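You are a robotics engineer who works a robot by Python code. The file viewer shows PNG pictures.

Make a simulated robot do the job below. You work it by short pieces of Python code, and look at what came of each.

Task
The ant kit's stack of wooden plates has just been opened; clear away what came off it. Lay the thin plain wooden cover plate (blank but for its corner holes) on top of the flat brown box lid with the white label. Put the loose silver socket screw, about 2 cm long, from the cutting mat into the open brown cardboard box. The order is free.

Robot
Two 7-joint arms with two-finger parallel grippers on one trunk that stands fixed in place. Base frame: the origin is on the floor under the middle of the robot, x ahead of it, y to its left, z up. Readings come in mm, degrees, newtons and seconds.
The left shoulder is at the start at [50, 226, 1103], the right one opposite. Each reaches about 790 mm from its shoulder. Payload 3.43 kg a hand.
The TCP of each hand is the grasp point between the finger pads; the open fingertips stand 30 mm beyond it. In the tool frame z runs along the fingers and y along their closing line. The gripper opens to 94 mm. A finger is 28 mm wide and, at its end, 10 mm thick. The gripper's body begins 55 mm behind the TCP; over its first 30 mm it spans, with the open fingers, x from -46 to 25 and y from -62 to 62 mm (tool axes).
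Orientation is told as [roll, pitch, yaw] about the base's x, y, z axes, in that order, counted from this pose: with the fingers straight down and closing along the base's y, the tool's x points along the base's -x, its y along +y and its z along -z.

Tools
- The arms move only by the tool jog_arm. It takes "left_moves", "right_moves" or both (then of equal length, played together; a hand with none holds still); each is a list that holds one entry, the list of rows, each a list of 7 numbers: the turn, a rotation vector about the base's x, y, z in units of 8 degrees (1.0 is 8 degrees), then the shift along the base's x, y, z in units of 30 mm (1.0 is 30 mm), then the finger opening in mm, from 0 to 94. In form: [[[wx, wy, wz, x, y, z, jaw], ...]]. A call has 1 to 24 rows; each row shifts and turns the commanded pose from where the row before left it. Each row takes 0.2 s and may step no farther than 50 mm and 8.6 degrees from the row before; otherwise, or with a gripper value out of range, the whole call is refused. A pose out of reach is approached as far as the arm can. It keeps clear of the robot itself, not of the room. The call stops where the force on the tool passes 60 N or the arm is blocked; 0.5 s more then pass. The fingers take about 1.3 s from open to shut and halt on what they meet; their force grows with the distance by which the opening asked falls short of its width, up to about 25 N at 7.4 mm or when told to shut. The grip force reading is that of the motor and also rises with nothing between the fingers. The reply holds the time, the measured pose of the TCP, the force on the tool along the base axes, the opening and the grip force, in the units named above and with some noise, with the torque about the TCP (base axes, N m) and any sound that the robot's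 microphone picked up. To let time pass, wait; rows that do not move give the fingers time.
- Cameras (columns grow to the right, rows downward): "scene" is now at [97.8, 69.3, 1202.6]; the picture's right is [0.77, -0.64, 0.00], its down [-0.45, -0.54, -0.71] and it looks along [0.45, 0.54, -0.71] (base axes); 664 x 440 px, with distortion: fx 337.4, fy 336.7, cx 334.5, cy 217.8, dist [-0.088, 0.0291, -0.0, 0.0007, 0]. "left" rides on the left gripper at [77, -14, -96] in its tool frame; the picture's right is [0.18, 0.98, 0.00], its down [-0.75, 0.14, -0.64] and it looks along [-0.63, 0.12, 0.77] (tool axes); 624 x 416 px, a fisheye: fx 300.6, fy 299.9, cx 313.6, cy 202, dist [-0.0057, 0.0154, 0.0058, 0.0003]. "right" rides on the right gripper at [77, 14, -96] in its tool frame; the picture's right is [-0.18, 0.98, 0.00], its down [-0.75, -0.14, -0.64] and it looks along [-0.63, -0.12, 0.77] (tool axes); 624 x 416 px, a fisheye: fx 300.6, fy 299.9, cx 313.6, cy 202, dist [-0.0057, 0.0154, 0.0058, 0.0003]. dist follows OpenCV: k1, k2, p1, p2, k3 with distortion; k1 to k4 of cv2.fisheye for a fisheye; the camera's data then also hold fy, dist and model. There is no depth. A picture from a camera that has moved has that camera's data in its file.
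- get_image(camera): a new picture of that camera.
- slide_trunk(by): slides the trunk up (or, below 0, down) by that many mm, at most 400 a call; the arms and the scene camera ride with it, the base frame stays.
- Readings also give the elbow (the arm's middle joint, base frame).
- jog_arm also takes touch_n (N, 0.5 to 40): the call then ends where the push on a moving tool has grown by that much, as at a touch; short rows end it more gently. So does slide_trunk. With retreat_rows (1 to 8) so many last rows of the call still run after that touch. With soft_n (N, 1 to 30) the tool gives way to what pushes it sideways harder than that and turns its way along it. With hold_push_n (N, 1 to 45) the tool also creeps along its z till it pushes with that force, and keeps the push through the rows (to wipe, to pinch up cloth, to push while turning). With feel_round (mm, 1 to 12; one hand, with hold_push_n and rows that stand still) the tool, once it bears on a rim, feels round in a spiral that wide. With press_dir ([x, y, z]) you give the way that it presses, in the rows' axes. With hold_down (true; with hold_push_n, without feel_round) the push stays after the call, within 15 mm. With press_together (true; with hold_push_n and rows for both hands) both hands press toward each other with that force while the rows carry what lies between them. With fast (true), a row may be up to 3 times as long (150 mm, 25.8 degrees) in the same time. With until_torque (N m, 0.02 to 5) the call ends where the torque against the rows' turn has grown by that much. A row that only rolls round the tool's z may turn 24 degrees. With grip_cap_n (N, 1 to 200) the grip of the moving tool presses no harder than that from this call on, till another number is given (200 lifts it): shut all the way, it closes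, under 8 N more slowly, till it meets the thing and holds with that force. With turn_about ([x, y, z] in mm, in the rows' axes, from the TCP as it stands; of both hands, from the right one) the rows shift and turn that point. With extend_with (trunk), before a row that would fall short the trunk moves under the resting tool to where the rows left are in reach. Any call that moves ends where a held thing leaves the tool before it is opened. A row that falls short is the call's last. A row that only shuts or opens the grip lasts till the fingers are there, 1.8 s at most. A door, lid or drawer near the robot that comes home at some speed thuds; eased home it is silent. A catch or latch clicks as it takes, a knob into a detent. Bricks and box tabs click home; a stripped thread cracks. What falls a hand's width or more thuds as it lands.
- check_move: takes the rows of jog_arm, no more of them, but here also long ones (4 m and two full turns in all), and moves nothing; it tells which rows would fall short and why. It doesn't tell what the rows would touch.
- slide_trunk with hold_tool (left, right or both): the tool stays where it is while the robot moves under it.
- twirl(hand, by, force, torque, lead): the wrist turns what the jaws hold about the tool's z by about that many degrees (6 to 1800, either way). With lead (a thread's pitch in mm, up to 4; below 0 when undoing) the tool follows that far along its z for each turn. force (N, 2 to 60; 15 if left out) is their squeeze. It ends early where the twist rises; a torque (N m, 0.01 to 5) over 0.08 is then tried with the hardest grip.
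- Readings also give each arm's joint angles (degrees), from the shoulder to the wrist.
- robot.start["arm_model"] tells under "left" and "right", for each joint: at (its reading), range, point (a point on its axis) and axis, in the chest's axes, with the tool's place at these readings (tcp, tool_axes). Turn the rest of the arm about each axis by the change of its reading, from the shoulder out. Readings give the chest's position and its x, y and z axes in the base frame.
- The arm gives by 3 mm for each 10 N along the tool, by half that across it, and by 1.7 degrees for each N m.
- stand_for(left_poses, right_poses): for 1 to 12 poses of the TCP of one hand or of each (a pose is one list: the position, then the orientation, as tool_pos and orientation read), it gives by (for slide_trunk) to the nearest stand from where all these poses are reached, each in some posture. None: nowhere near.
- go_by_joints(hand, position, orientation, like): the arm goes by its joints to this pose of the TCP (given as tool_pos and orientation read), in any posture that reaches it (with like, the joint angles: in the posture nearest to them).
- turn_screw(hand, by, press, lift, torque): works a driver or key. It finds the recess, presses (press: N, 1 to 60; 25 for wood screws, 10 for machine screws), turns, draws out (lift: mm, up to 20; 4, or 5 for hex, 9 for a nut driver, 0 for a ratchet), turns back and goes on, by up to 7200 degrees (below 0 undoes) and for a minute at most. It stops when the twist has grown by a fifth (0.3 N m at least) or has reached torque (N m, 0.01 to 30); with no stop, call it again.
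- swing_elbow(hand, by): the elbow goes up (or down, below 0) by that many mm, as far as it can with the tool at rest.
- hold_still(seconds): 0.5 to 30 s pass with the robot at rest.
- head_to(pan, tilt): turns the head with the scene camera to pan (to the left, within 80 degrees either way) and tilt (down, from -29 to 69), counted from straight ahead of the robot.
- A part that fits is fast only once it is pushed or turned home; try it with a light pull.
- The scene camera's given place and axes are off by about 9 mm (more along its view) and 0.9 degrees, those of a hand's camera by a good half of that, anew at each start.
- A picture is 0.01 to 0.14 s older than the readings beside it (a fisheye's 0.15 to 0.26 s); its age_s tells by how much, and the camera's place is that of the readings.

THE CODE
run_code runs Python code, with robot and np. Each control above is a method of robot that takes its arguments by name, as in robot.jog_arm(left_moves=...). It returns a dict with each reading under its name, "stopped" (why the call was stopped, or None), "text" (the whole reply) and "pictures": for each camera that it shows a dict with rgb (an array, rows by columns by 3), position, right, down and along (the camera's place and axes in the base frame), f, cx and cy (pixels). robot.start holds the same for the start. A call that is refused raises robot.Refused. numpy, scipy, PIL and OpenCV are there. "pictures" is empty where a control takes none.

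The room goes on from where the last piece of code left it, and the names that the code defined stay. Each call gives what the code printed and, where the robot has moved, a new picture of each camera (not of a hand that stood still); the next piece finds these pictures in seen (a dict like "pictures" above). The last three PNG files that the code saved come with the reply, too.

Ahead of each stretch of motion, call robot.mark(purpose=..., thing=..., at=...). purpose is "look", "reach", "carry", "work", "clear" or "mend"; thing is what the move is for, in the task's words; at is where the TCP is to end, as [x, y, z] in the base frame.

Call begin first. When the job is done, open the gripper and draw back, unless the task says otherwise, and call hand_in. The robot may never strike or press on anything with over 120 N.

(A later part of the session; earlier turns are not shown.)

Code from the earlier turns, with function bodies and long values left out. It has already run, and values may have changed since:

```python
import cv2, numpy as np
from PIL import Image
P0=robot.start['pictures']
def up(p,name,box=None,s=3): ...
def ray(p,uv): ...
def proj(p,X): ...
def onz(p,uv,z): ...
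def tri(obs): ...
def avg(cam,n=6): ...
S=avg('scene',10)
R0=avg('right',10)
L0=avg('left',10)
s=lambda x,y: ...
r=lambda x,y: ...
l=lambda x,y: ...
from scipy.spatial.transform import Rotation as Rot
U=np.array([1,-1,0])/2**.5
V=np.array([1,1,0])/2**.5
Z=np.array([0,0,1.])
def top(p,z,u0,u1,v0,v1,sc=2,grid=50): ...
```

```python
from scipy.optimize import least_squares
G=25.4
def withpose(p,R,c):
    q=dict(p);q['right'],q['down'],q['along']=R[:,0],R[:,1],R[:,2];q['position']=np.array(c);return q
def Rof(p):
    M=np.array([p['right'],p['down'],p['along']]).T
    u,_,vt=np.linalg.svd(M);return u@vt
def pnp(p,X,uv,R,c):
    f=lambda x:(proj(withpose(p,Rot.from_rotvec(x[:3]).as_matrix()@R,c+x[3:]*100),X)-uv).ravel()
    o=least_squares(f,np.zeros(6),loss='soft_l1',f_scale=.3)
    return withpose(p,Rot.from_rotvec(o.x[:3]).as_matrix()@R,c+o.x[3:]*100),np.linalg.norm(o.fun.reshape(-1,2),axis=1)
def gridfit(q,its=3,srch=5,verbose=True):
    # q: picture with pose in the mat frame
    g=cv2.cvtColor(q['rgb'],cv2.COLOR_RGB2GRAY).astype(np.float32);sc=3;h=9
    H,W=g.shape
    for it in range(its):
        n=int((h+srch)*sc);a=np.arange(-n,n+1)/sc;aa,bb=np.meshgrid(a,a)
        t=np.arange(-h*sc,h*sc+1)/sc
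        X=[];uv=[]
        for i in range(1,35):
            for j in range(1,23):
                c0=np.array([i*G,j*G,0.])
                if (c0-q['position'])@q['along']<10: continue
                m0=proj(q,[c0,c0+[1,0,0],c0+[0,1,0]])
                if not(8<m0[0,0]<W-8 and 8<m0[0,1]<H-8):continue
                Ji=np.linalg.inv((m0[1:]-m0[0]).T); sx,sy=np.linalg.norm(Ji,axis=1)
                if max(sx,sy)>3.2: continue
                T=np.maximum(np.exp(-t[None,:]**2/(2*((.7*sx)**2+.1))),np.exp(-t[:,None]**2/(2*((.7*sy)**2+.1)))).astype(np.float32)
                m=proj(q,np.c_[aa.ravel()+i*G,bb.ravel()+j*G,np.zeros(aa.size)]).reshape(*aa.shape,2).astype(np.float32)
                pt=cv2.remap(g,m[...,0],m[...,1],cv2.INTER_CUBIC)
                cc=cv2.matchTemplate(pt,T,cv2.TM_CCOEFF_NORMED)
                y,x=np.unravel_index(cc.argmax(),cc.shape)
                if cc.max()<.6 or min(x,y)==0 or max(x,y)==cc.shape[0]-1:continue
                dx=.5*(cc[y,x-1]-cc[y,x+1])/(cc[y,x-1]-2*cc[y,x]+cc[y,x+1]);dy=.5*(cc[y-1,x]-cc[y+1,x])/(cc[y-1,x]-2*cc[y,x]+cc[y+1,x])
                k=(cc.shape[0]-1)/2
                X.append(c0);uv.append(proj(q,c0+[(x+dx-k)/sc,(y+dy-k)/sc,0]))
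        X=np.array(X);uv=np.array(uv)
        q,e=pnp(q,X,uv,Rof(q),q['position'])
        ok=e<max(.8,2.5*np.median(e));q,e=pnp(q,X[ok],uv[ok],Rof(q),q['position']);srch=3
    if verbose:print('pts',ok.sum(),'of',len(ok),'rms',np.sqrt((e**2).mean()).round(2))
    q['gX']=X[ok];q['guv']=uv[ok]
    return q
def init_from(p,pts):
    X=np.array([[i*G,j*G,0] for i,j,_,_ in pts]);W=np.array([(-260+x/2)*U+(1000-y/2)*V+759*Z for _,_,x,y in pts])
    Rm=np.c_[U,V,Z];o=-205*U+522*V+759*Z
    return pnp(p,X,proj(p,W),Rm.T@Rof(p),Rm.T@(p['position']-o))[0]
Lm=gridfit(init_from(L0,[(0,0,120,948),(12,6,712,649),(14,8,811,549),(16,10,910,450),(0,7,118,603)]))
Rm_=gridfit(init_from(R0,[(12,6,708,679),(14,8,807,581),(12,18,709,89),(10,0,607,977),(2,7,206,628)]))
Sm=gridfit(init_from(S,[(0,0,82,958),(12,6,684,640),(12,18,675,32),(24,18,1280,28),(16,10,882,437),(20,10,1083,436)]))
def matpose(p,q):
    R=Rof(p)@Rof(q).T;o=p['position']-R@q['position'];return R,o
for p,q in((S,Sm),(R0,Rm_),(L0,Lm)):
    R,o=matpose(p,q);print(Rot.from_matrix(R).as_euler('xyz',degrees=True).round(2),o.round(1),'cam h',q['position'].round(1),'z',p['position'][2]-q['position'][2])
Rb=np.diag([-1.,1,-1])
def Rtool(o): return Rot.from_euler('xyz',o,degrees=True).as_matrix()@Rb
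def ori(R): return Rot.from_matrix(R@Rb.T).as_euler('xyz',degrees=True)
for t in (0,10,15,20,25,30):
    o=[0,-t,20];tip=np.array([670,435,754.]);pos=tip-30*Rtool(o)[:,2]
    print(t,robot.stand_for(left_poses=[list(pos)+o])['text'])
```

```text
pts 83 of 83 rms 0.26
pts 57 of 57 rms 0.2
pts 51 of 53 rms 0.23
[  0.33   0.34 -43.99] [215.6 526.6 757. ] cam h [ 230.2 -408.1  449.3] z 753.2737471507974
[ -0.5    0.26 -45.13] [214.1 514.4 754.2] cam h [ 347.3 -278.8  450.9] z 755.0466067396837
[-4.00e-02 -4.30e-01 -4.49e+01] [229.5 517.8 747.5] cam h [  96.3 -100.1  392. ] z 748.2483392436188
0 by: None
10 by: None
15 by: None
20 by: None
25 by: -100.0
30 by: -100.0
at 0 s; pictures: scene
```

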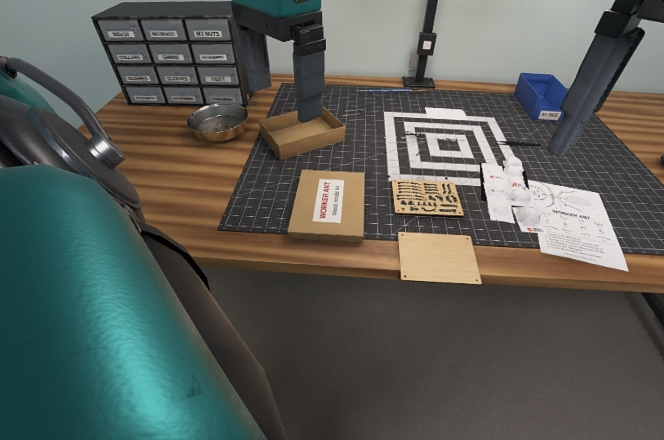

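```python
AM=robot.start['arm_model']
def fk(h,q,chest=np.array([0,0,1103.]),allp=False):
    m=AM[h];R=np.eye(3);t=np.zeros(3);pts=[]
    for i in range(7):
        a=np.array(m['axis'][i]);a/=np.linalg.norm(a);p=np.array(m['point'][i])
        pts.append(R@p+t+chest)
        Ri=Rot.from_rotvec(a*np.radians(q[i]-m['at'][i])).as_matrix()
        t=R@(p-Ri@p)+t;R=R@Ri
    T=np.array(m['tool_axes']).T
    return (R@m['tcp']+t+chest,R@T,np.array(pts)) if allp else (R@m['tcp']+t+chest,R@T)
def ik(h,pos,R,q0,chest=np.array([0,0,1103.]),w=.01):
    rg=np.array(AM[h]['range']);q0=np.clip(q0,rg[:,0]+.1,rg[:,1]-.1)
    def f(q):
        p,Q=fk(h,q,chest);return np.r_[p-pos,200*Rot.from_matrix(Q@R.T).as_rotvec(),w*(q-q0)]
    o=least_squares(f,q0,bounds=(rg[:,0],rg[:,1]));return o.x.round(1),round(np.linalg.norm(o.fun[:6]),1)
RM=np.c_[U,V,Z];OM=np.array([220.,519,752])
def inbase(q): return withpose(q,RM@Rof(q),RM@q['position']+OM)
Sb,Rbb,Lb=inbase(Sm),inbase(Rm_),inbase(Lm)
print('screw',onz(Sb,(330+87.5,90+64),754),onz(Rbb,(470+352/9,120+570/9),754),onz(Lb,(200+780/8,170+648/8),754))
for dz in (0,-50,-100,-130):
  for t in (15,20,25,30,35):
    o=[0,-t,20];tip=np.array([670,435,754.]);pos=tip-30*Rtool(o)[:,2]
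    print(dz,t,ik('left',pos,Rtool(o),np.array(AM['left']['at']),np.array([0,0,1103.+dz])))
up(L0,'l.png',(100,110,520,340),4)
up(R0,'r.png',(70,85,570,320),3.5)
a=cv2.resize(S['rgb'][0:135,230:345],None,fx=6,fy=6,interpolation=cv2.INTER_CUBIC);b=cv2.resize(S['rgb'][30:165,535:650],None,fx=6,fy=6,interpolation=cv2.INTER_CUBIC)
Image.fromarray((255*(np.hstack([a,b])/255.)**.65).astype(np.uint8)).save('s.png')
```

```text
screw [665.87099208 431.83757068 754.        ] [670.66272888 435.78726241 754.        ] [667.08640728 434.57128627 754.        ]
0 15 (array([ 74. ,  21.2, -57.3,   7.7,  60.1, -61.8,   5.5]), np.float64(10.5))
0 20 (array([ 70.2,  25.8, -56.9,  18.8,  57.7, -61. ,  11.5]), np.float64(0.0))
0 25 (array([ 63.2,  32.4, -52.9,  35.9,  51.1, -60.3,  20.5]), np.float64(0.0))
0 30 (array([ 58.1,  35.6, -50. ,  45.4,  45.6, -57.8,  26.1]), np.float64(0.0))
0 35 (array([ 53.5,  37.7, -47.2,  52.2,  39.9, -54.8,  30.8]), np.float64(0.0))
-50 15 (array([ 79.2,  21.6, -59. ,   7.8,  60.6, -68. ,   5.4]), np.float64(3.4))
-50 20 (array([ 71.2,  31.1, -54.6,  31.3,  54.7, -69.5,  16.5]), np.float64(0.0))
-50 25 (array([ 65.6,  35.6, -51.5,  43.4,  50.3, -67.7,  22.6]), np.float64(0.0))
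-50 30 (array([-66. , 147. ,  14.4,  68.8, 117.1, -19.4,  42.7]), np.float64(38.9))
-50 35 (array([-66. , 147. ,  13.7,  71.2, 100.9, -15.7,  58.9]), np.float64(34.1))
-100 15 (array([-66. , 147. ,  21.5,  56.1, 136.4, -42.3,  20.6]), np.float64(42.5))
-100 20 (array([-66. , 147. ,  21.1,  57.8, 133.2, -38.2,  23.7]), np.float64(31.9))
-100 25 (array([-66. , 147. ,  20.6,  59.8, 128.8, -33.8,  28.1]), np.float64(22.1))
-100 30 (array([-66. , 147. ,  20. ,  62.1, 122.2, -29.1,  34.6]), np.float64(13.5))
-100 35 (array([-66. , 147. ,  19.2,  64.8, 112. , -24.3,  45. ]), np.float64(6.4))
-130 15 (array([-66. , 147. ,  25.5,  52. , 134.7, -48.6,  19.7]), np.float64(33.7))
-130 20 (array([-66. , 147. ,  25.2,  53.5, 132. , -44.8,  22.3]), np.float64(22.3))
-130 25 (array([-66. , 147. ,  24.8,  55.4, 128.3, -40.6,  25.9]), np.float64(11.6))
-130 30 (array([-66. , 147. ,  24.2,  57.6, 123.2, -36. ,  31.1]), np.float64(1.8))
-130 35 (array([-63.8, 147. ,  20.6,  63.4, 115.4, -28.7,  40.6]), np.float64(0.0))
at 0 s; pictures: l.png, r.png, s.png
```

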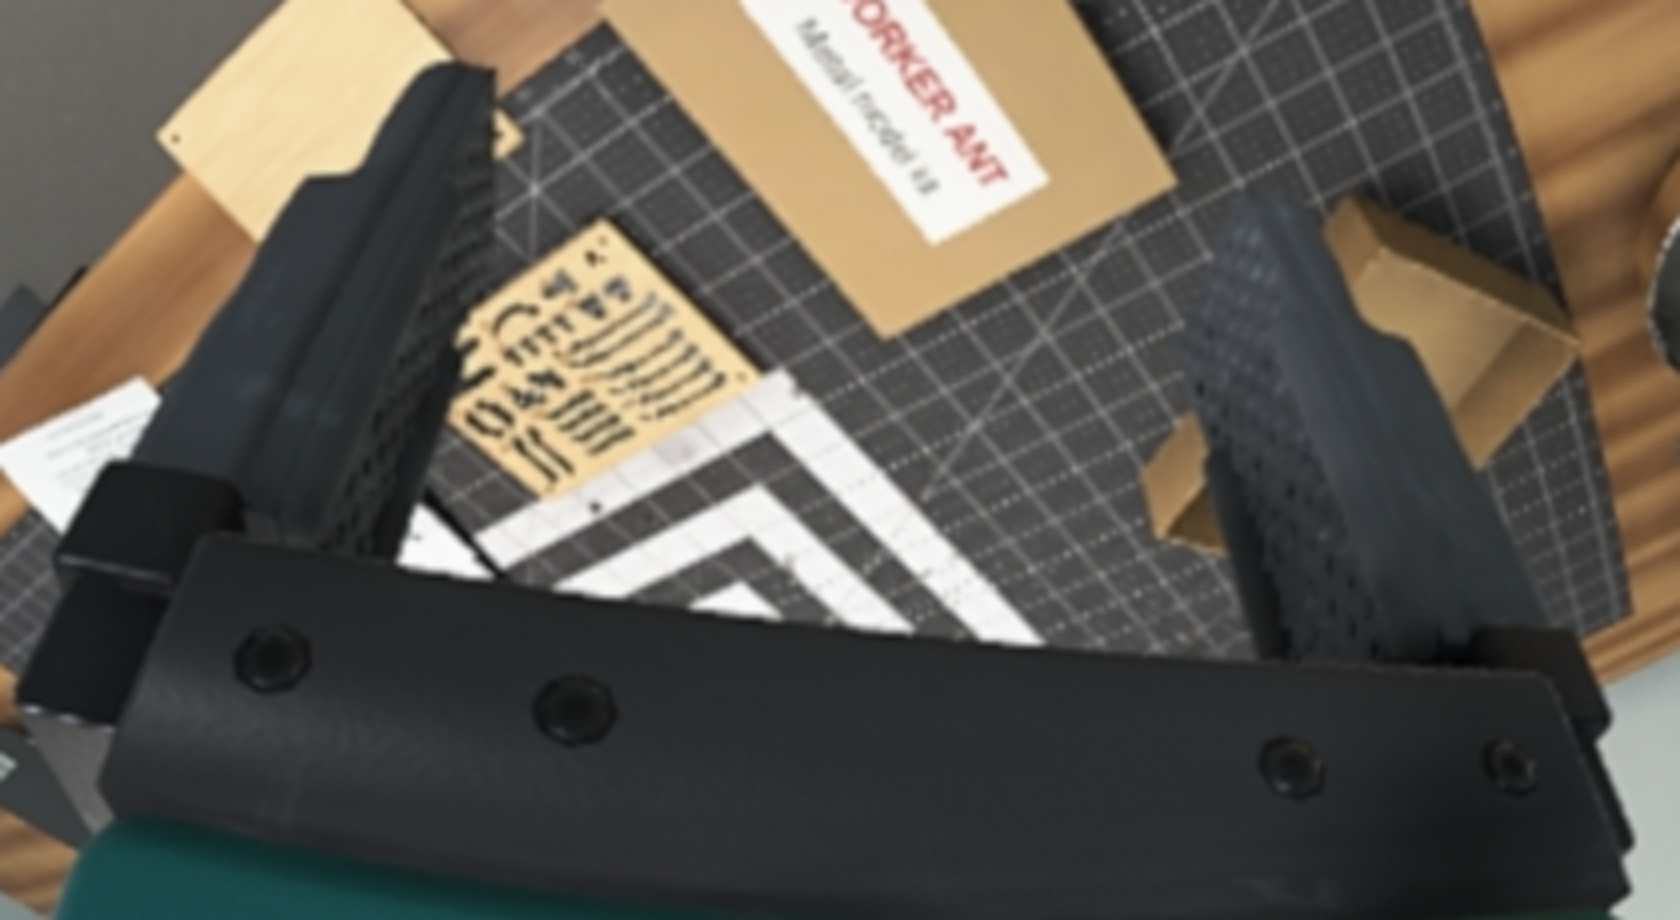

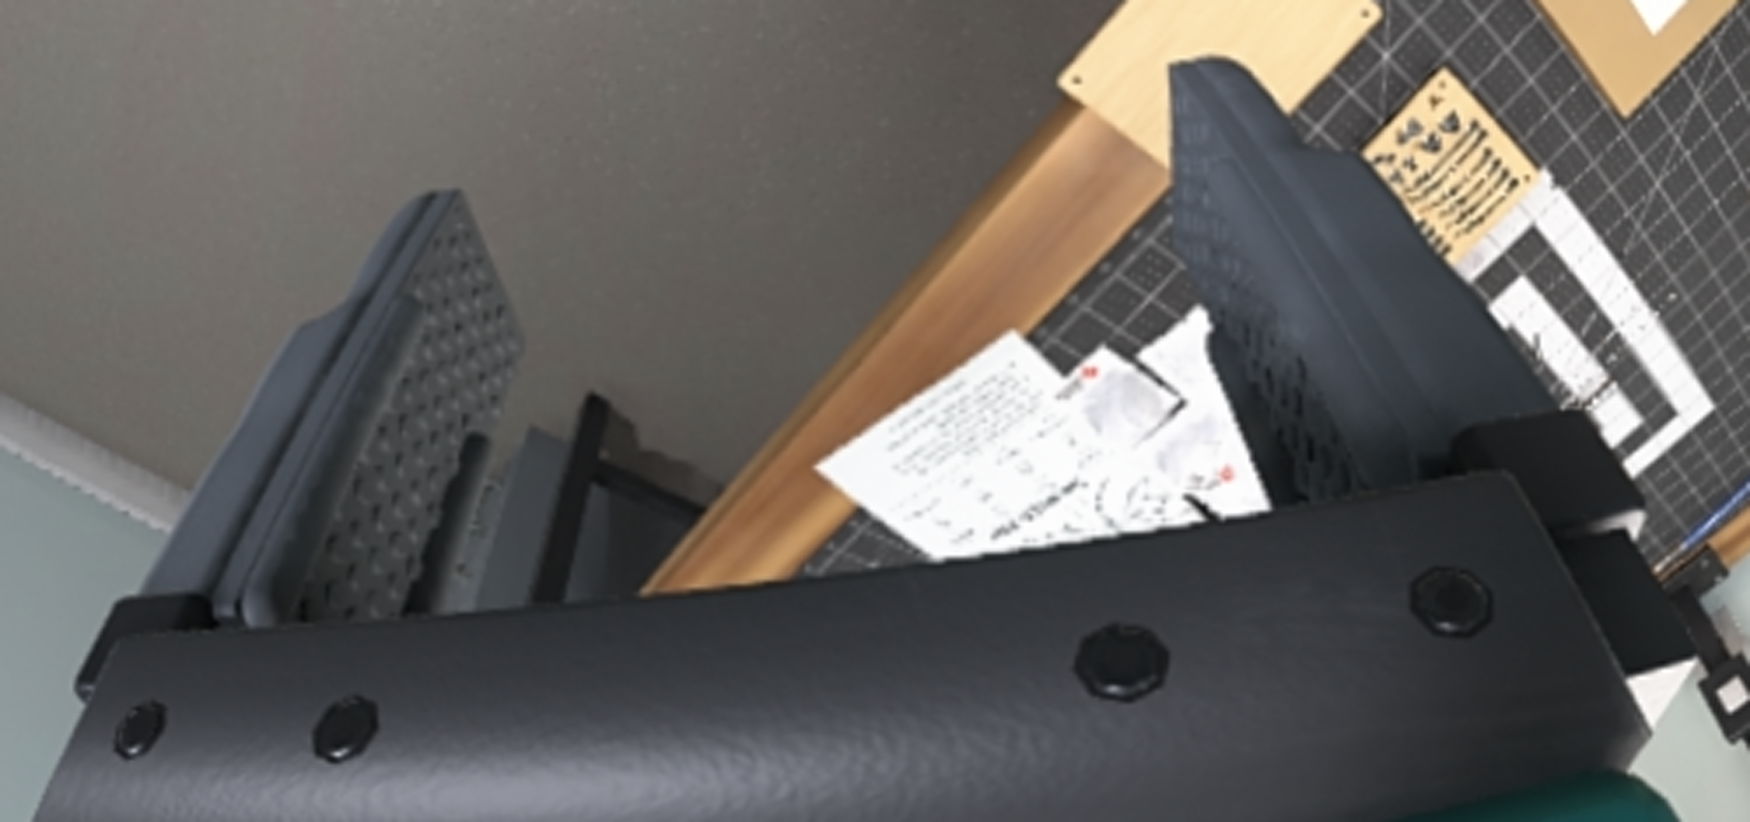

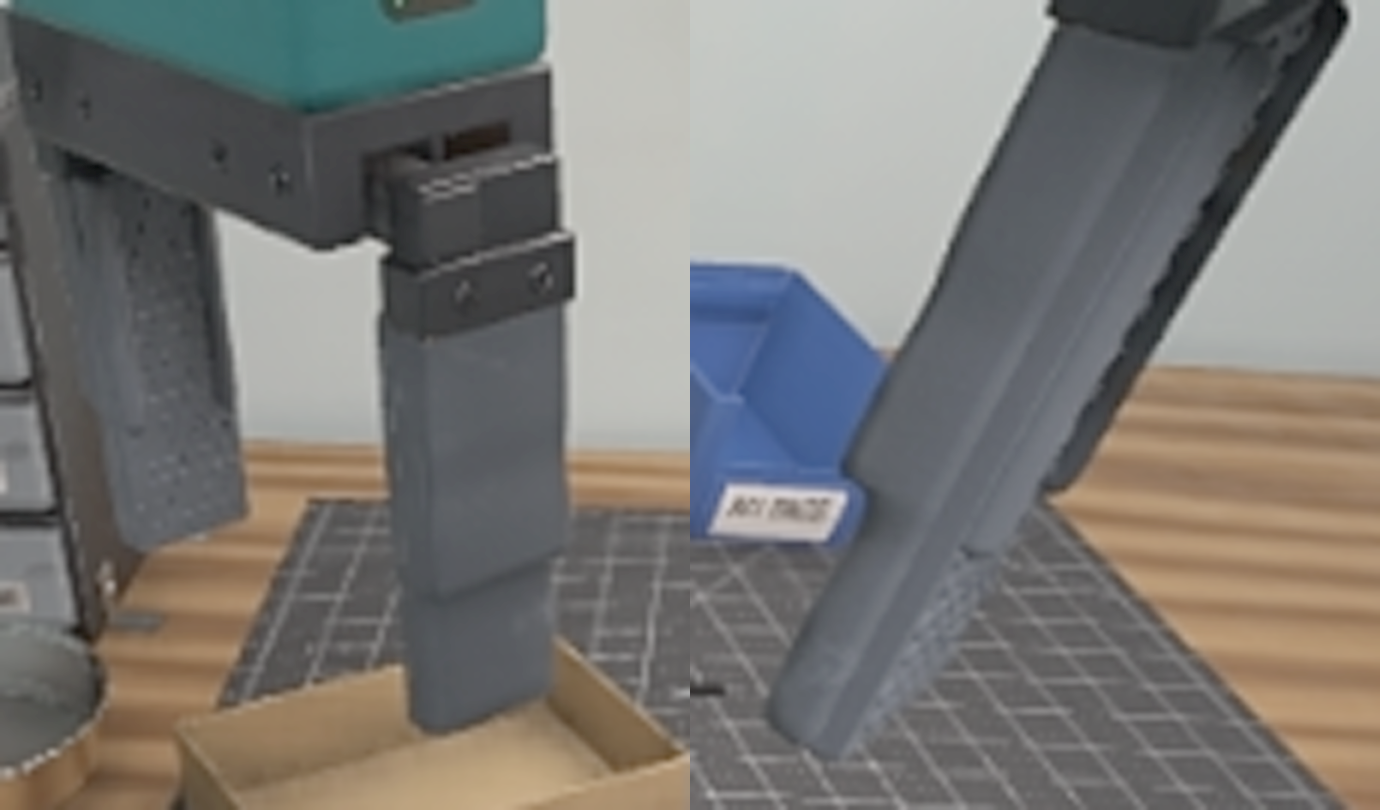

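```python
def state():
    return robot.get_image(camera='scene')
t=robot.get_image(camera='left');print(t.keys())
NOM={'left':(np.array([77.,-14,-96]),None),'right':(np.array([77.,14,-96]),None)}
st=robot.start
for h in ('left','right'):
    Rt=Rtool(st[h+'_orientation']);p=st['pictures'][h]
    print(h,Rt.T@(p['position']-st[h+'_tool_pos']),(Rt.T@Rof(p)).round(4).T)
def rows(p0,R0_,j0,way,step=35,ang=7,ease=True):
    # way: list of (pos,R,jaw); returns rows through the waypoints
    out=[]
    for k,(p1,R1,j1) in enumerate(way):
        p1=np.array(p1,float);rv=Rot.from_matrix(R1@R0_.T).as_rotvec(degrees=True)
        n=int(max(1,np.ceil(np.linalg.norm(p1-p0)/step),np.ceil(np.linalg.norm(rv)/ang)))
        w=[1.]*n
        if ease and k==0 and n>1:w=[.5]+w
        if ease and k==len(way)-1 and n>1:w=w+[.5]
        w=np.array(w)/sum(w);c=np.cumsum(w)
        for a,b in zip(w,c): out.append([float(x) for x in [*(rv*a/8),*((p1-p0)*a/30),min(94,max(0,j0+(j1-j0)*b))]])
        p0,R0_,j0=p1,R1,j1
    return out
CORN=np.array([14.,0,30])
scr=np.array([668,434,754.])
for tl in (20,23,26,30):
    Rg=Rtool([0,-tl,20]);pg=scr-Rg@CORN
    rw=rows(np.array(st['left_tool_pos']),Rtool(st['left_orientation']),94,[(pg-70*Rg[:,2],Rg,45),(pg,Rg,20)])
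    print(tl,len(rw),robot.check_move(left_moves=[rw])['text'])
```

```text
dict_keys(['stopped', 'text', 'taken', 'pictures'])
left [ 79.05821257 -14.86174715 -96.23812912] [[ 1.837e-01  9.830e-01 -8.000e-04]
 [-7.533e-01  1.403e-01 -6.425e-01]
 [-6.314e-01  1.187e-01  7.663e-01]]
right [ 75.47283242  15.63174868 -97.2       ] [[-1.858e-01  9.826e-01 -5.000e-04]
 [-7.542e-01 -1.430e-01 -6.409e-01]
 [-6.298e-01 -1.187e-01  7.676e-01]]
20 16 left hand would fall short: row 12, 13, 14, 15, 16 (row 12: joint 1, 2 at its end (1 is at the shoulder); short by 8.0 mm and 1.0 degrees; the last pose is in reach with the trunk moved by -50.0 mm; with extend_with the robot looks for a place from which the rows are in reach)
23 16 left hand would fall short: row 13, 14, 15, 16 (row 13: joint 1, 2 at its end (1 is at the shoulder); short by 29.0 mm and 2.0 degrees; another posture of the arm reaches the last pose; with extend_with the robot looks for a place from which the rows are in reach)
26 16 left hand would fall short: row 13, 14, 15, 16 (row 13: joint 1, 2 at its end (1 is at the shoulder); short by 19.0 mm and 1.0 degrees; another posture of the arm reaches the last pose; with extend_with the robot looks for a place from which the rows are in reach)
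30 16 left hand would fall short: row 12, 13, 14, 15, 16 (row 12: joint 1, 2 at its end (1 is at the shoulder); short by 9.0 mm and 1.0 degrees; another posture of the arm reaches the last pose; with extend_with the robot looks for a place from which the rows are in reach)
at 0 s; pictures: scene
```

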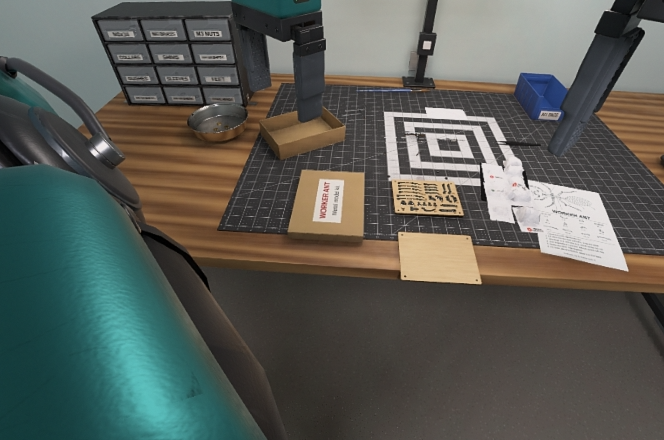

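```python
Rg=Rtool([0,-23,20]);pg=scr-Rg@CORN;pre=pg-80*Rg[:,2]
q0=np.array(st['left_joint angles'])
print('grasp',ik('left',pg,Rg,np.array([63,34,-53,36,51,-60,20.])))
for seed in ([63,45,-53,50,60,-70,20.],[55,45,-35,50,45,-70,20.],[70,45,-70,50,75,-70,20.]):
    q1,e=ik('left',pre,Rg,np.array(seed));print(pre.round(),q1,e)
    for a in np.linspace(0,1,7):
        p,R,pts=fk('left',q0+(q1-q0)*a,allp=True);print('  ',p.round(),ori(R).round(),pts[3].round())
print([robot.get_image(camera='left')['pictures']['left']['position'] for i in range(4)])
```

```text
grasp (array([ 69.5,  25.6, -52.2,  19.4,  52.8, -58.9,  11.6]), np.float64(0.0))
[640. 424. 861.] [ 67.3  40.9 -55.4  53.4  54.6 -74.   27.3] 0.0
   [ 303.  396. 1045.] [ 0. -0. -0.] [  28.  503. 1226.]
   [ 358.  447. 1026.] [-6. -9. 10.] [  40.  524. 1164.]
   [412. 485. 989.] [-12. -14.  19.] [  70.  529. 1107.]
   [467. 501. 942.] [-14. -16.  24.] [ 114.  520. 1060.]
   [525. 492. 897.] [-13. -17.  27.] [ 167.  497. 1029.]
   [584. 463. 866.] [ -8. -19.  25.] [ 224.  460. 1016.]
   [640. 423. 861.] [ -0. -23.  20.] [ 276.  412. 1021.]
[640. 424. 861.] [ 61.3  36.6 -38.8  53.4  42.9 -78.9  22.9] 0.0
   [ 303.  396. 1045.] [ 0. -0. -0.] [  28.  503. 1226.]
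   [ 363.  449. 1033.] [ -5. -11.   8.] [  43.  524. 1162.]
   [ 419.  491. 1004.] [ -9. -17.  17.] [  74.  529. 1102.]
   [474. 513. 961.] [-12. -20.  23.] [ 118.  518. 1051.]
   [532. 507. 915.] [-11. -21.  26.] [ 171.  491. 1015.]
   [588. 475. 878.] [ -7. -21.  25.] [226. 450. 997.]
   [640. 423. 860.] [ -0. -23.  20.] [278. 397. 996.]
[640. 424. 861.] [ 74.4  43.6 -72.1  53.4  65.4 -68.7  30.5] 0.0
   [ 303.  396. 1045.] [ 0. -0. -0.] [  28.  503. 1226.]
   [ 355.  444. 1019.] [-8. -8. 11.] [  38.  523. 1165.]
   [406. 478. 975.] [-14. -11.  20.] [  67.  530. 1110.]
   [461. 488. 923.] [-17. -12.  26.] [ 112.  521. 1066.]
   [520. 476. 878.] [-15. -13.  27.] [ 166.  500. 1040.]
   [580. 451. 854.] [ -9. -16.  25.] [ 224.  466. 1033.]
   [640. 424. 861.] [ -0. -23.  20.] [ 276.  421. 1046.]
[array([ 225.2,  381.2, 1140.2]), array([ 225.2,  381.2, 1140.2]), array([ 225.2,  381.2, 1140.2]), array([ 225.2,  381.2, 1140.2])]
at 0 s; pictures: none, as the robot has not moved
```

```python
robot.mark(purpose='reach',thing='silver socket screw',at=[float(x) for x in pg.round()])
rr=robot.go_by_joints(hand='left',position=[float(x) for x in pre],orientation=[0,-23,20],like=[67.3,40.9,-55.4,53.4,54.6,-74,27.3])
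print(rr['text'])
L1=avg('left',8)
up(L1,'l.png',(170,40,480,280),5)
```

```text
clock: 3.0
left_tool_pos: [638.6, 423.5, 860.8]
left_orientation: [0.1, -23.1, 19.9]
left_wrist_force: [-0.1, -0.2, 0.4]
left_ft_torque: [-0.01, 0.0, 0.01]
left_gripper_width: 94.2
left_finger_force: 0.0
left_joint angles: [66.1, 40.2, -52.2, 53.4, 52.3, -75.0, 26.5]
left_elbow: [275.8, 409.9, 1015.1]
right_tool_pos: [341.5, 57.3, 1108.6]
right_orientation: [0.0, 0.0, 0.1]
right_wrist_force: [0.8, 0.5, -0.1]
right_ft_torque: [-0.02, -0.01, -0.02]
right_gripper_width: 93.9
right_finger_force: 0.0
right_joint angles: [110.0, 3.4, -74.5, 90.0, -69.2, 105.7, -87.7]
right_elbow: [333.4, -219.0, 1209.0]
trunk travel left (down, up): [-130.0, 137.0]
chest position: [0.4, -0.7, 1103.2]
chest axes: [[1.0, 0.0, -0.0001], [0.0, 1.0, 0.0001], [0.0001, -0.0001, 1.0]]
head pan, tilt: [50.2, 45.1]
at 3 s; pictures: scene, left, l.png
```

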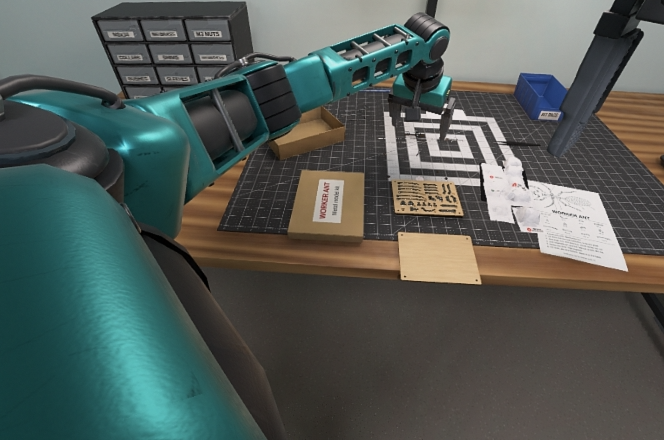

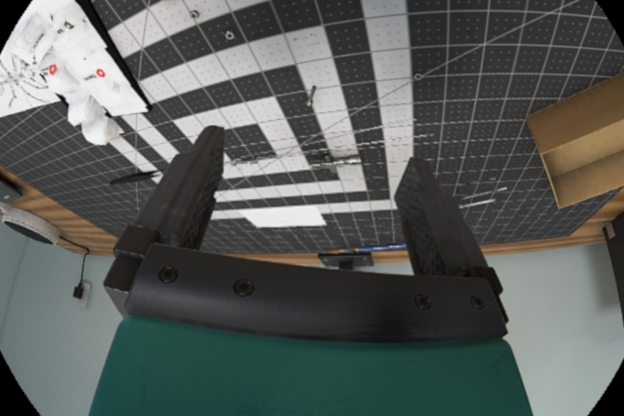

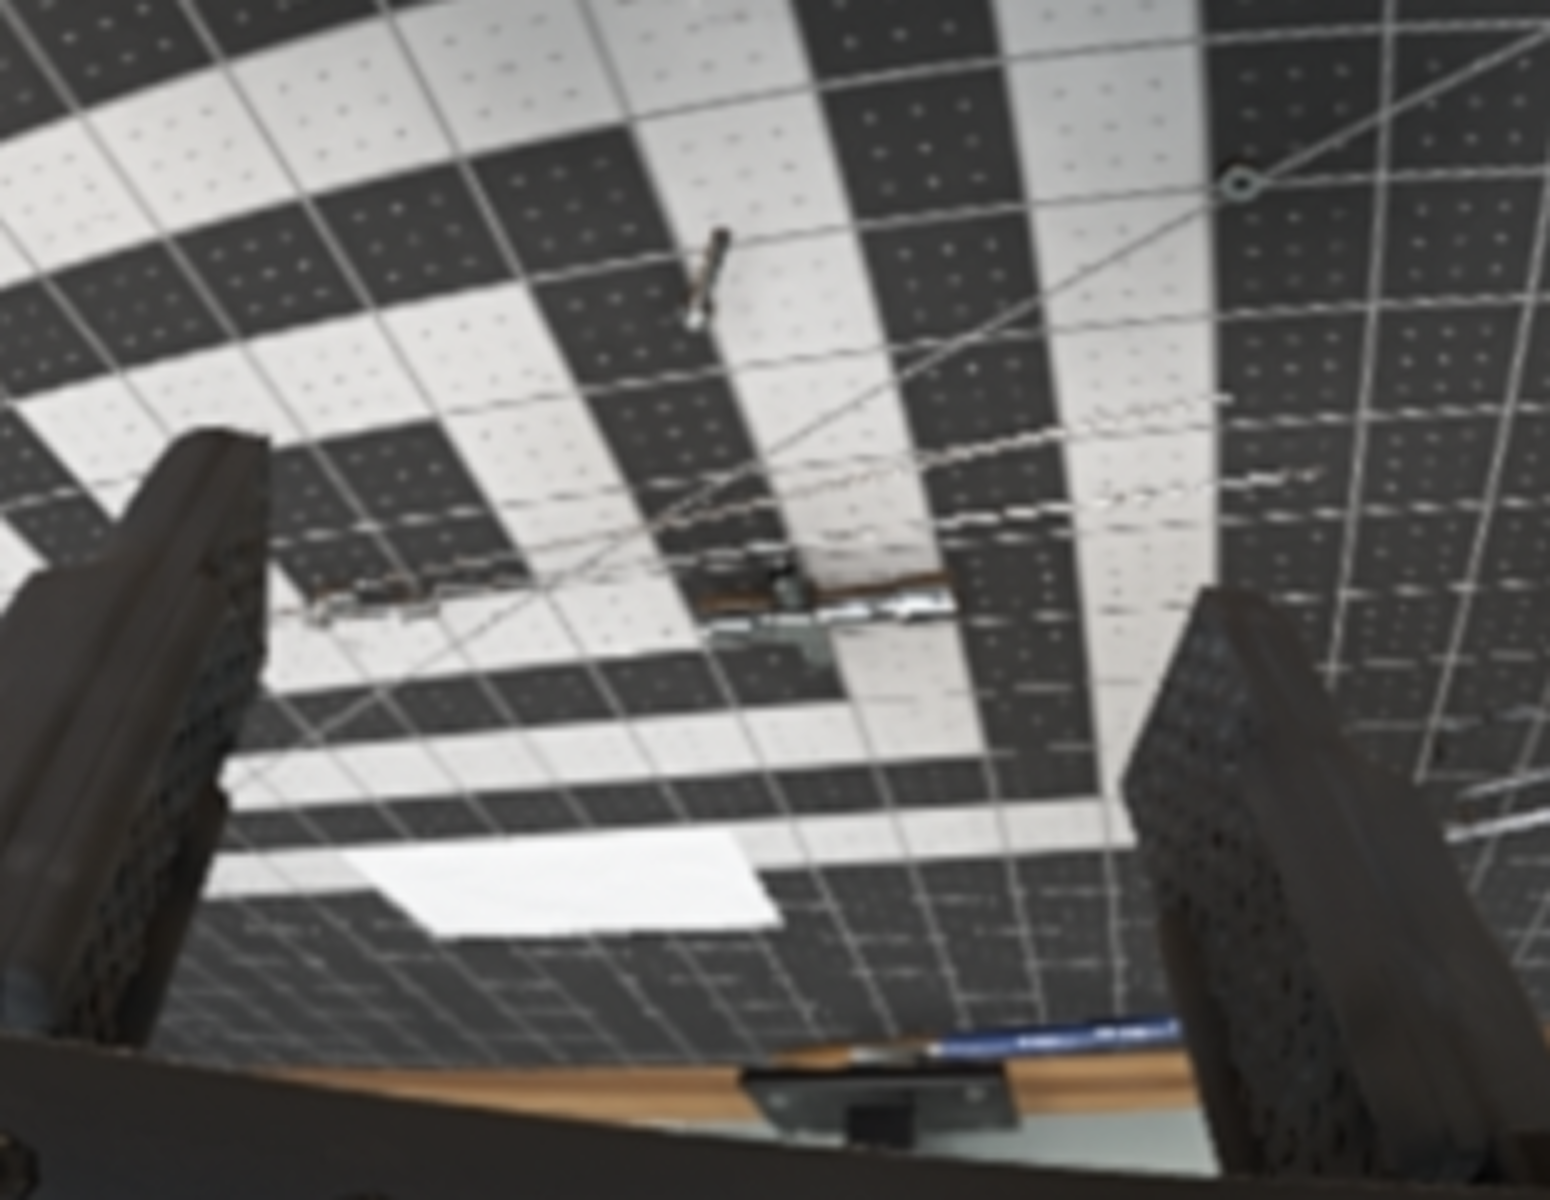

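```python
def camnom(h):
    sg=1 if h=='left' else -1
    M=np.array([[sg*.1845,.9828,0],[-.7538,sg*.1415,-.6417],[-.6307,sg*.1185,.767]]).T
    u,_,vt=np.linalg.svd(M);return u@vt,np.array([77.,-14.4*sg,-96.3])
def toolfrom(p,h):
    Rc,tc=camnom(h);Rt=Rof(p)@Rc.T;return p['position']-Rt@tc,Rt
for p,h in((L0,'left'),(R0,'right'),(L1,'left')):
    a,b=toolfrom(p,h);print(a.round(1),ori(b).round(2))
def guess(p,pref,qref):
    # same mount error as in a reference picture
    b=inbase(qref);dR=Rof(pref).T@Rof(b);dt=Rof(pref).T@(b['position']-pref['position'])
    R=Rof(p)@dR;c=p['position']+Rof(p)@dt
    return withpose(p,RM.T@R,RM.T@(c-OM))
L1m=gridfit(guess(L1,L0,Lm),srch=8)
lf=lambda x,y:(100+(x+.5)/4-.5,110+(y+.5)/4-.5)
l1=lambda x,y:(170+(x+.5)/5-.5,40+(y+.5)/5-.5)
rf=lambda x,y:(70+(x+.5)/3.5-.5,85+(y+.5)/3.5-.5)
# feature pairs (-y,+y): near tip corner, far tip corner, outer screw, inner screw
FE={'left':[(l1(270,438),l1(1202,586)),(l1(266,662),l1(1121,782)),(lf(272,657),lf(1510,767)),(lf(575,709),lf(1291,768))],
    'right':[(rf(461,190),rf(1169,65)),(rf(525,345),rf(1171,240)),(rf(139,729),rf(1451,601)),(rf(345,729),rf(1121,662))]}
VIEWS=[('scene',S,Sm),('right',R0,Rm_),('left',L0,Lm),('left',L1,L1m)]
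def corr(p,e):
    return withpose(p,Rof(p)@Rot.from_rotvec(e[:3],degrees=True).as_matrix(),p['position']+Rof(p)@e[3:])
def calib(zmat=None):
    global E,OM,RM,GS,FP
    def unpack(x): return {'scene':x[0:6],'right':x[6:12],'left':x[12:18]},x[18:21],x[21],x[22],x[23:].reshape(4,3)
    def f(x,show=False):
        E,o,yaw,gs,F=unpack(x);Rm=Rot.from_euler('z',yaw,degrees=True).as_matrix();res=[]
        for h,p,q in VIEWS:
            c=corr(p,E[h]);a=(c['position']-(Rm@q['position']*gs+o));b=Rot.from_matrix(Rof(c)@(Rm@Rof(q)).T).as_rotvec(degrees=True)
            res+=[a/.7,b/.1]
            if show:print(h,a.round(1),b.round(2))
        res+=[E['scene']/[.6,.6,.6,5,5,8]]
        for h,p in(('left',L0),('right',R0)):
            res+=[E[h]/[.35,.35,.35,3,3,4.5]]
            c=corr(withpose(p,*camnom(h)),E[h])
            for k in range(4):
                d=(proj(c,[F[k]*[1,-1,1],F[k]])-FE[h][k]).ravel();res+=[d/[.7,2,.5,.5][k]]
                if show:print(h,k,d.round(1))
        res+=[(F[0]-[14,47,30])/[1,.5,1],(F[1]-[-14,47,30])/[1,.5,1],[(F[2,0]-25)/5,(F[3,0]-F[2,0])/.5,(gs-1)/.02]]
        return np.concatenate(res)
    x0=np.r_[np.zeros(18),220,519,752,-45,1,14,47,30,-14,47,30,24,40,-62,24,23,-62]
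    o=least_squares(f,x0);f(o.x,True);E,OM,yaw,GS,FP=unpack(o.x);RM=Rot.from_euler('z',yaw,degrees=True).as_matrix()
    sd=np.sqrt(np.diag(np.linalg.inv(o.jac.T@o.jac)))
    print({k:v.round(2) for k,v in E.items()},'\nmat',OM.round(1),sd[18:21].round(1),yaw.round(2),GS.round(4),sd[22].round(4),'\n',FP.round(1))
calib()
def inbase(q): return withpose(q,RM@Rof(q),RM@q['position']*GS+OM)
L1b=inbase(L1m)
print(onz(L1b,l1(722,230),OM[2]+1.5),onz(L1b,l1(696,328),OM[2]+2.7))
Image.fromarray(top(L1b,OM[2]+1.5,120,220,740,830,12,10)).save('l.png')
Image.fromarray(top(L1b,OM[2],-250,450,660,1100,2.4,50)).save('s.png')
```

```text
[ 302.4  395.8 1044.1] [ 0.06 -0.15  0.05]
[ 342.8   58.6 1109.5] [0.04 0.05 0.02]
[640.5 423.9 861.4] [  0.14 -23.    19.83]
pts 70 of 71 rms 0.2
scene [-0.   0.1  0. ] [0.01 0.   0.02]
right [ 0.6  0.1 -0.8] [ 0.1   0.03 -0.03]
left [-1.6  0.4 -0.4] [-0.13 -0.08 -0.05]
left [ 1.1 -0.6  1.2] [0.11 0.1  0.06]
left 0 [ 0.3 -0.4 -0.1  0.4]
left 1 [ 0.5 -0.1 -1.3  0.7]
left 2 [-0.1 -0.1 -0.   0.2]
left 3 [-0.1  0.   0.1 -0.1]
right 0 [ 0.4 -0.2  0.4  0.1]
right 1 [ 1.7 -0.6  0.7  0.8]
right 2 [ 0.  -0.2 -0.1  0.1]
right 3 [ 0.  -0.1 -0.1  0.1]
{'scene': array([-0.35,  0.83,  0.4 ,  4.4 ,  1.9 , -0.4 ]), 'right': array([-0.45,  0.42,  0.07,  3.18,  4.72,  8.69]), 'left': array([ 0.16,  0.15,  0.18, -1.22, -0.98, -5.23])} 
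mat [225.4 518.1 750.9] [0.9 0.7 1.4] -44.89 1.0028 0.0019 
 [[ 14.1  47.3  29.3]
 [-13.2  47.3  30. ]
 [ 25.1  38.7 -63.6]
 [ 25.   21.3 -63.6]]
[667.62329563 431.08997081 752.44841971] [686.1295992  437.19170503 753.64841971]
at 3 s; pictures: l.png, s.png
```

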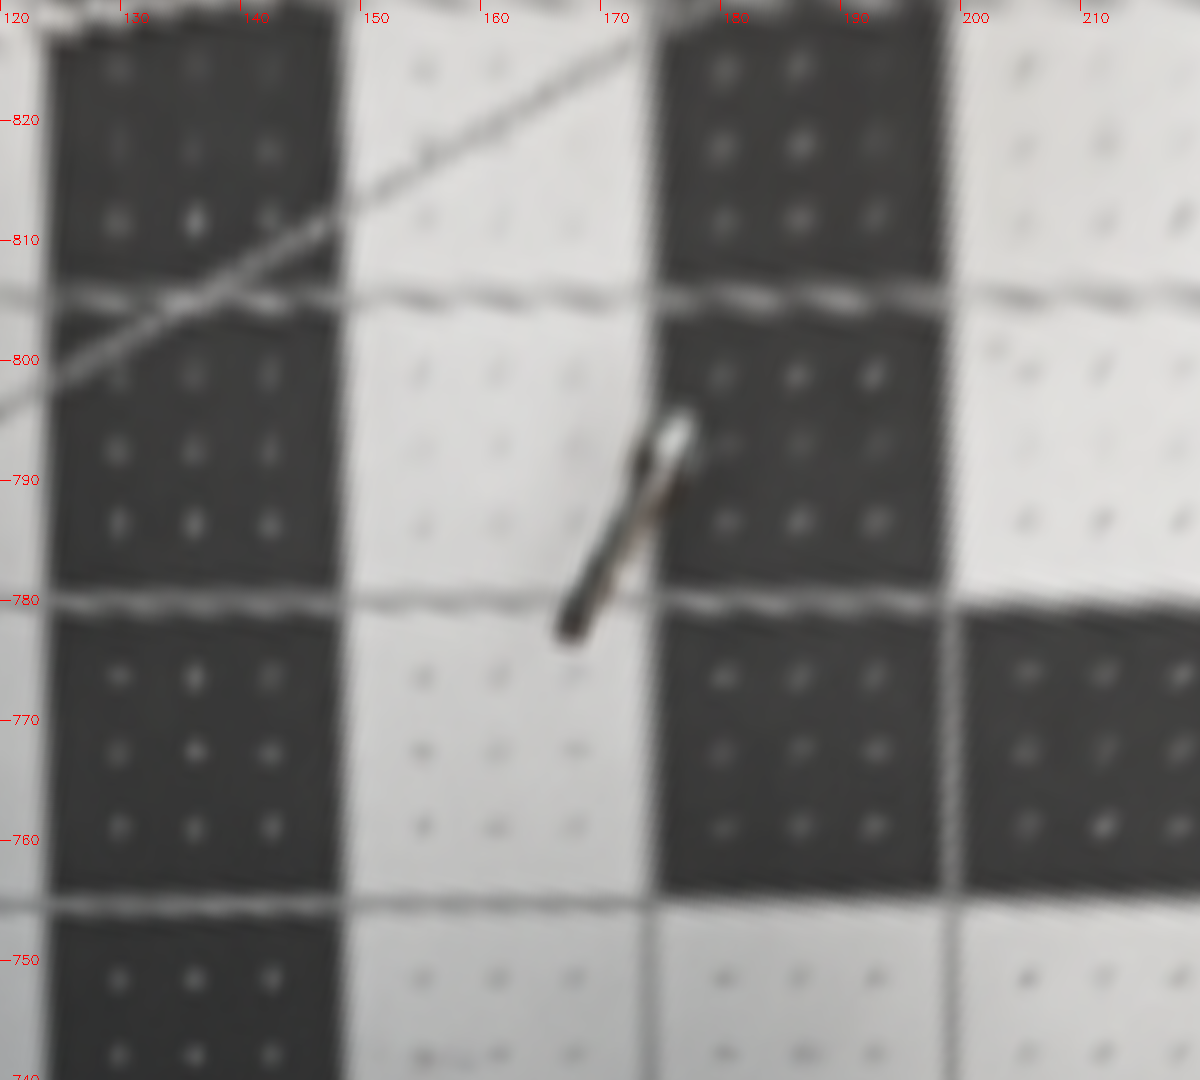

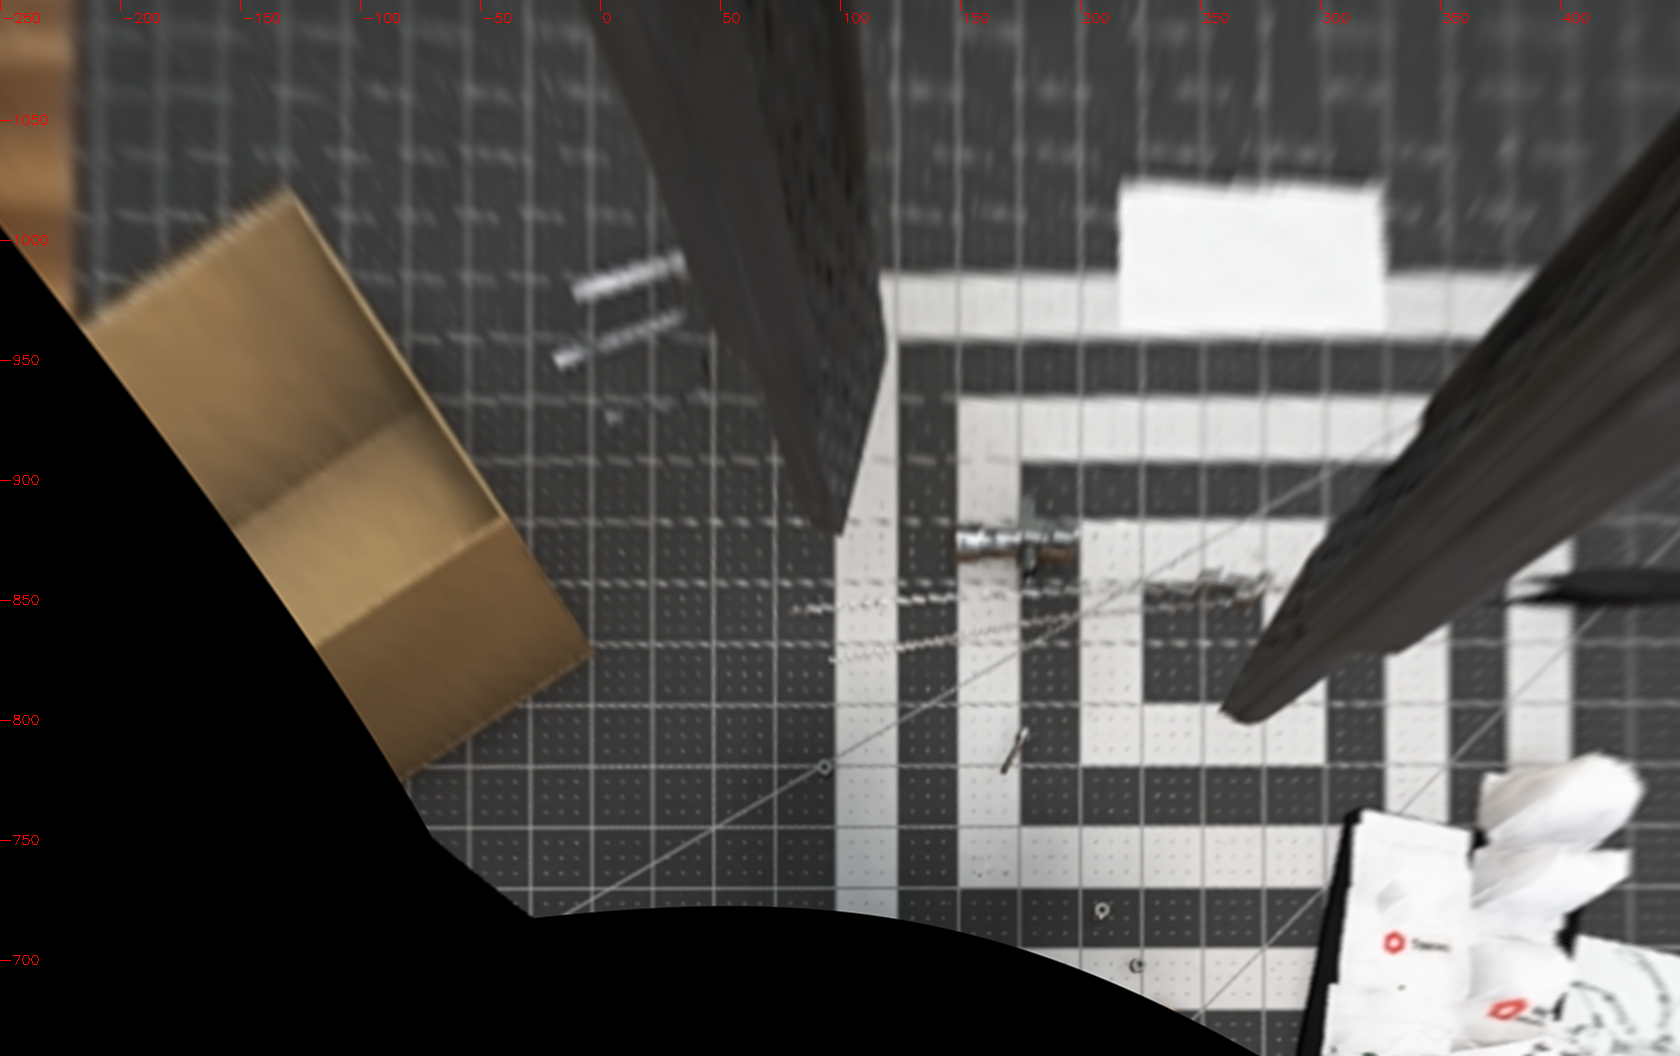

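```python
Sb,Rbb,Lb=inbase(Sm),inbase(Rm_),inbase(Lm)
s=lambda x,y:(Sb,(200+(x+.5)/4-.5,60+(y+.5)/4-.5))
r=lambda x,y:(Rbb,(300+(x+.5)/4-.5,(y+.5)/4-.5))
l=lambda x,y:(Lb,(100+(x+.5)/3-.5,(y+.5)/3-.5))
uvz=lambda X:np.array([X@U,X@V,X[2]]).round(1)
xyz=lambda u,v,z:u*U+v*V+z*Z
def T(n,o):
    X,e=tri(o);print(n,X,'uvz',uvz(X),e);return X
T('hole NL',[s(820,864),r(497,219),l(262,304)])
T('hole NR',[s(1107,881),r(311,431),l(131,434)])
T('hole FL',[s(808,699),r(640,355),l(375,436)])
T('lid NR',[s(650,706),r(735,214),l(449,331)])
T('lid FR',[s(657,451),r(940,474),l(665,584)])
T('lid FL',[s(408,440),r(1112,289),l(883,465)])
T('lid NL',[s(352,688),l(693,168)])
T('label',[s(451,645),r(915,111),l(649,269)])
T('label',[s(576,480),r(971,381),l(703,514)])
b1=T('box near',[s(313,339),r(1255,303),l(1032,516)])
b2=T('box right',[s(581,263),r(1127,603),l(870,733)])
b3=T('box left',[s(238,245),l(1183,589)])
b4=T('box far',[s(492,184),r(1247,626)])
print('box centre',(b1+b2+b3+b4)/4)
head=np.array([682.6,436,751.3])
for dz in (0,-30,-60,-100):
  for t in (22,24,26,28,30):
    R=Rtool([0,-t,18]);print(dz,t,ik('left',head-R@CORN,R,np.array([66,34,-52,36,52,-65,20.]),np.array([0,0,1103.+dz])))
ims=[top(p,754,60,280,400,560,4,10) for p in (Sb,Rbb,Lb)]
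Image.fromarray(np.vstack([np.hstack(ims[:2]),np.hstack([ims[2],top(Lb,749,60,280,400,560,4,10)])])).save('l.png')
```

```text
hole NL [392.3 227.7 749.6] uvz [116.4 438.4 749.6] [0.5, 0.3, 0.2]
hole NR [474.9 145.3 749.5] uvz [233.1 438.5 749.5] [0.4, 0.4, 0.3]
hole FL [454.1 289.  754. ] uvz [116.7 525.5 754. ] [0.6, 1.3, 1.8]
lid NR [389.1 324.4 765.8] uvz [ 45.7 504.5 765.8] [0.1, 0.4, 0.4]
lid FR [512.4 448.5 769.4] uvz [ 45.2 679.5 769.4] [1.0, 0.8, 0.3]
lid FL [419.8 540.  768.4] uvz [-85.  678.7 768.4] [0.6, 0.3, 0.7]
lid NL [297.3 416.9 765. ] uvz [-84.6 505.  765. ] [0.5, 0.5]
label [344.5 407.4 768.8] uvz [-44.5 531.7 768.8] [0.9, 0.7, 0.4]
label [465.8 458.7 767.8] uvz [  5.  653.7 767.8] [0.4, 0.4, 0.2]
box near [414.  613.7 797.3] uvz [-141.2  726.7  797.3] [0.4, 0.1, 0.5]
box right [583.7 587.8 791.4] uvz [ -2.9 828.4 791.4] [1.0, 0.8, 0.5]
box left [443.5 740.9 789.3] uvz [-210.3  837.5  789.3] [0.5, 0.5]
box far [601.8 693.1 798. ] uvz [-64.6 915.6 798. ] [3.0, 3.0]
box centre [510.75  658.875 794.   ]
0 22 (array([ 73.1,  20.9, -52.8,   7.7,  55.9, -54.3,   3.6]), np.float64(11.8))
0 24 (array([ 72.8,  20.9, -51.9,   7.7,  55. , -53. ,   3.6]), np.float64(6.7))
0 26 (array([ 72.5,  20.8, -50.9,   7.7,  54. , -51.7,   3.6]), np.float64(1.7))
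0 28 (array([ 67.9,  26.1, -51.9,  20.9,  52.2, -53.3,  10.8]), np.float64(0.0))
0 30 (array([ 65.2,  29.2, -52.5,  28.5,  50.8, -53. ,  15.3]), np.float64(0.0))
-30 22 (array([ 76.1,  21.1, -52. ,   7.7,  54.6, -58.2,   3.3]), np.float64(6.7))
-30 24 (array([ 75.8,  21.1, -51.2,   7.8,  53.7, -56.9,   3.4]), np.float64(1.5))
-30 26 (array([ 71. ,  26.7, -52. ,  21.8,  52.4, -58.9,  10.5]), np.float64(0.0))
-30 28 (array([ 68.3,  29.9, -52.3,  29.5,  51.4, -58.6,  14.7]), np.float64(0.0))
-30 30 (array([ 66.1,  32.1, -52.5,  35. ,  50.2, -57.8,  17.9]), np.float64(0.0))
-60 22 (array([ 79.1,  21.2, -51.2,   7.7,  53.1, -61.8,   3.1]), np.float64(2.9))
-60 24 (array([ 75.2,  25.9, -52. ,  19.3,  52.7, -63.5,   8.7]), np.float64(0.0))
-60 26 (array([ 72. ,  29.6, -52.2,  28.4,  52. , -63.7,  13.2]), np.float64(0.0))
-60 28 (array([ 69.8,  32.1, -52.3,  34.4,  51.1, -63. ,  16.5]), np.float64(0.0))
-60 30 (array([ 67.8,  34.1, -52.3,  39.3,  50.1, -62. ,  19.2]), np.float64(0.0))
-100 22 (array([ 81.9,  23.1, -52. ,  12.1,  52.6, -67.6,   5. ]), np.float64(0.0))
-100 24 (array([ 77.3,  28.6, -52.3,  25.8,  52.3, -69.2,  11.3]), np.float64(0.0))
-100 26 (array([ 74.7,  31.6, -52.3,  32.8,  51.8, -68.9,  14.7]), np.float64(0.0))
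-100 28 (array([ 72.7,  33.8, -52.2,  38.2,  51.1, -68.1,  17.4]), np.float64(0.0))
-100 30 (array([ 70.8,  35.7, -52. ,  42.7,  50.2, -67.1,  19.9]), np.float64(0.0))
at 3 s; pictures: l.png
```

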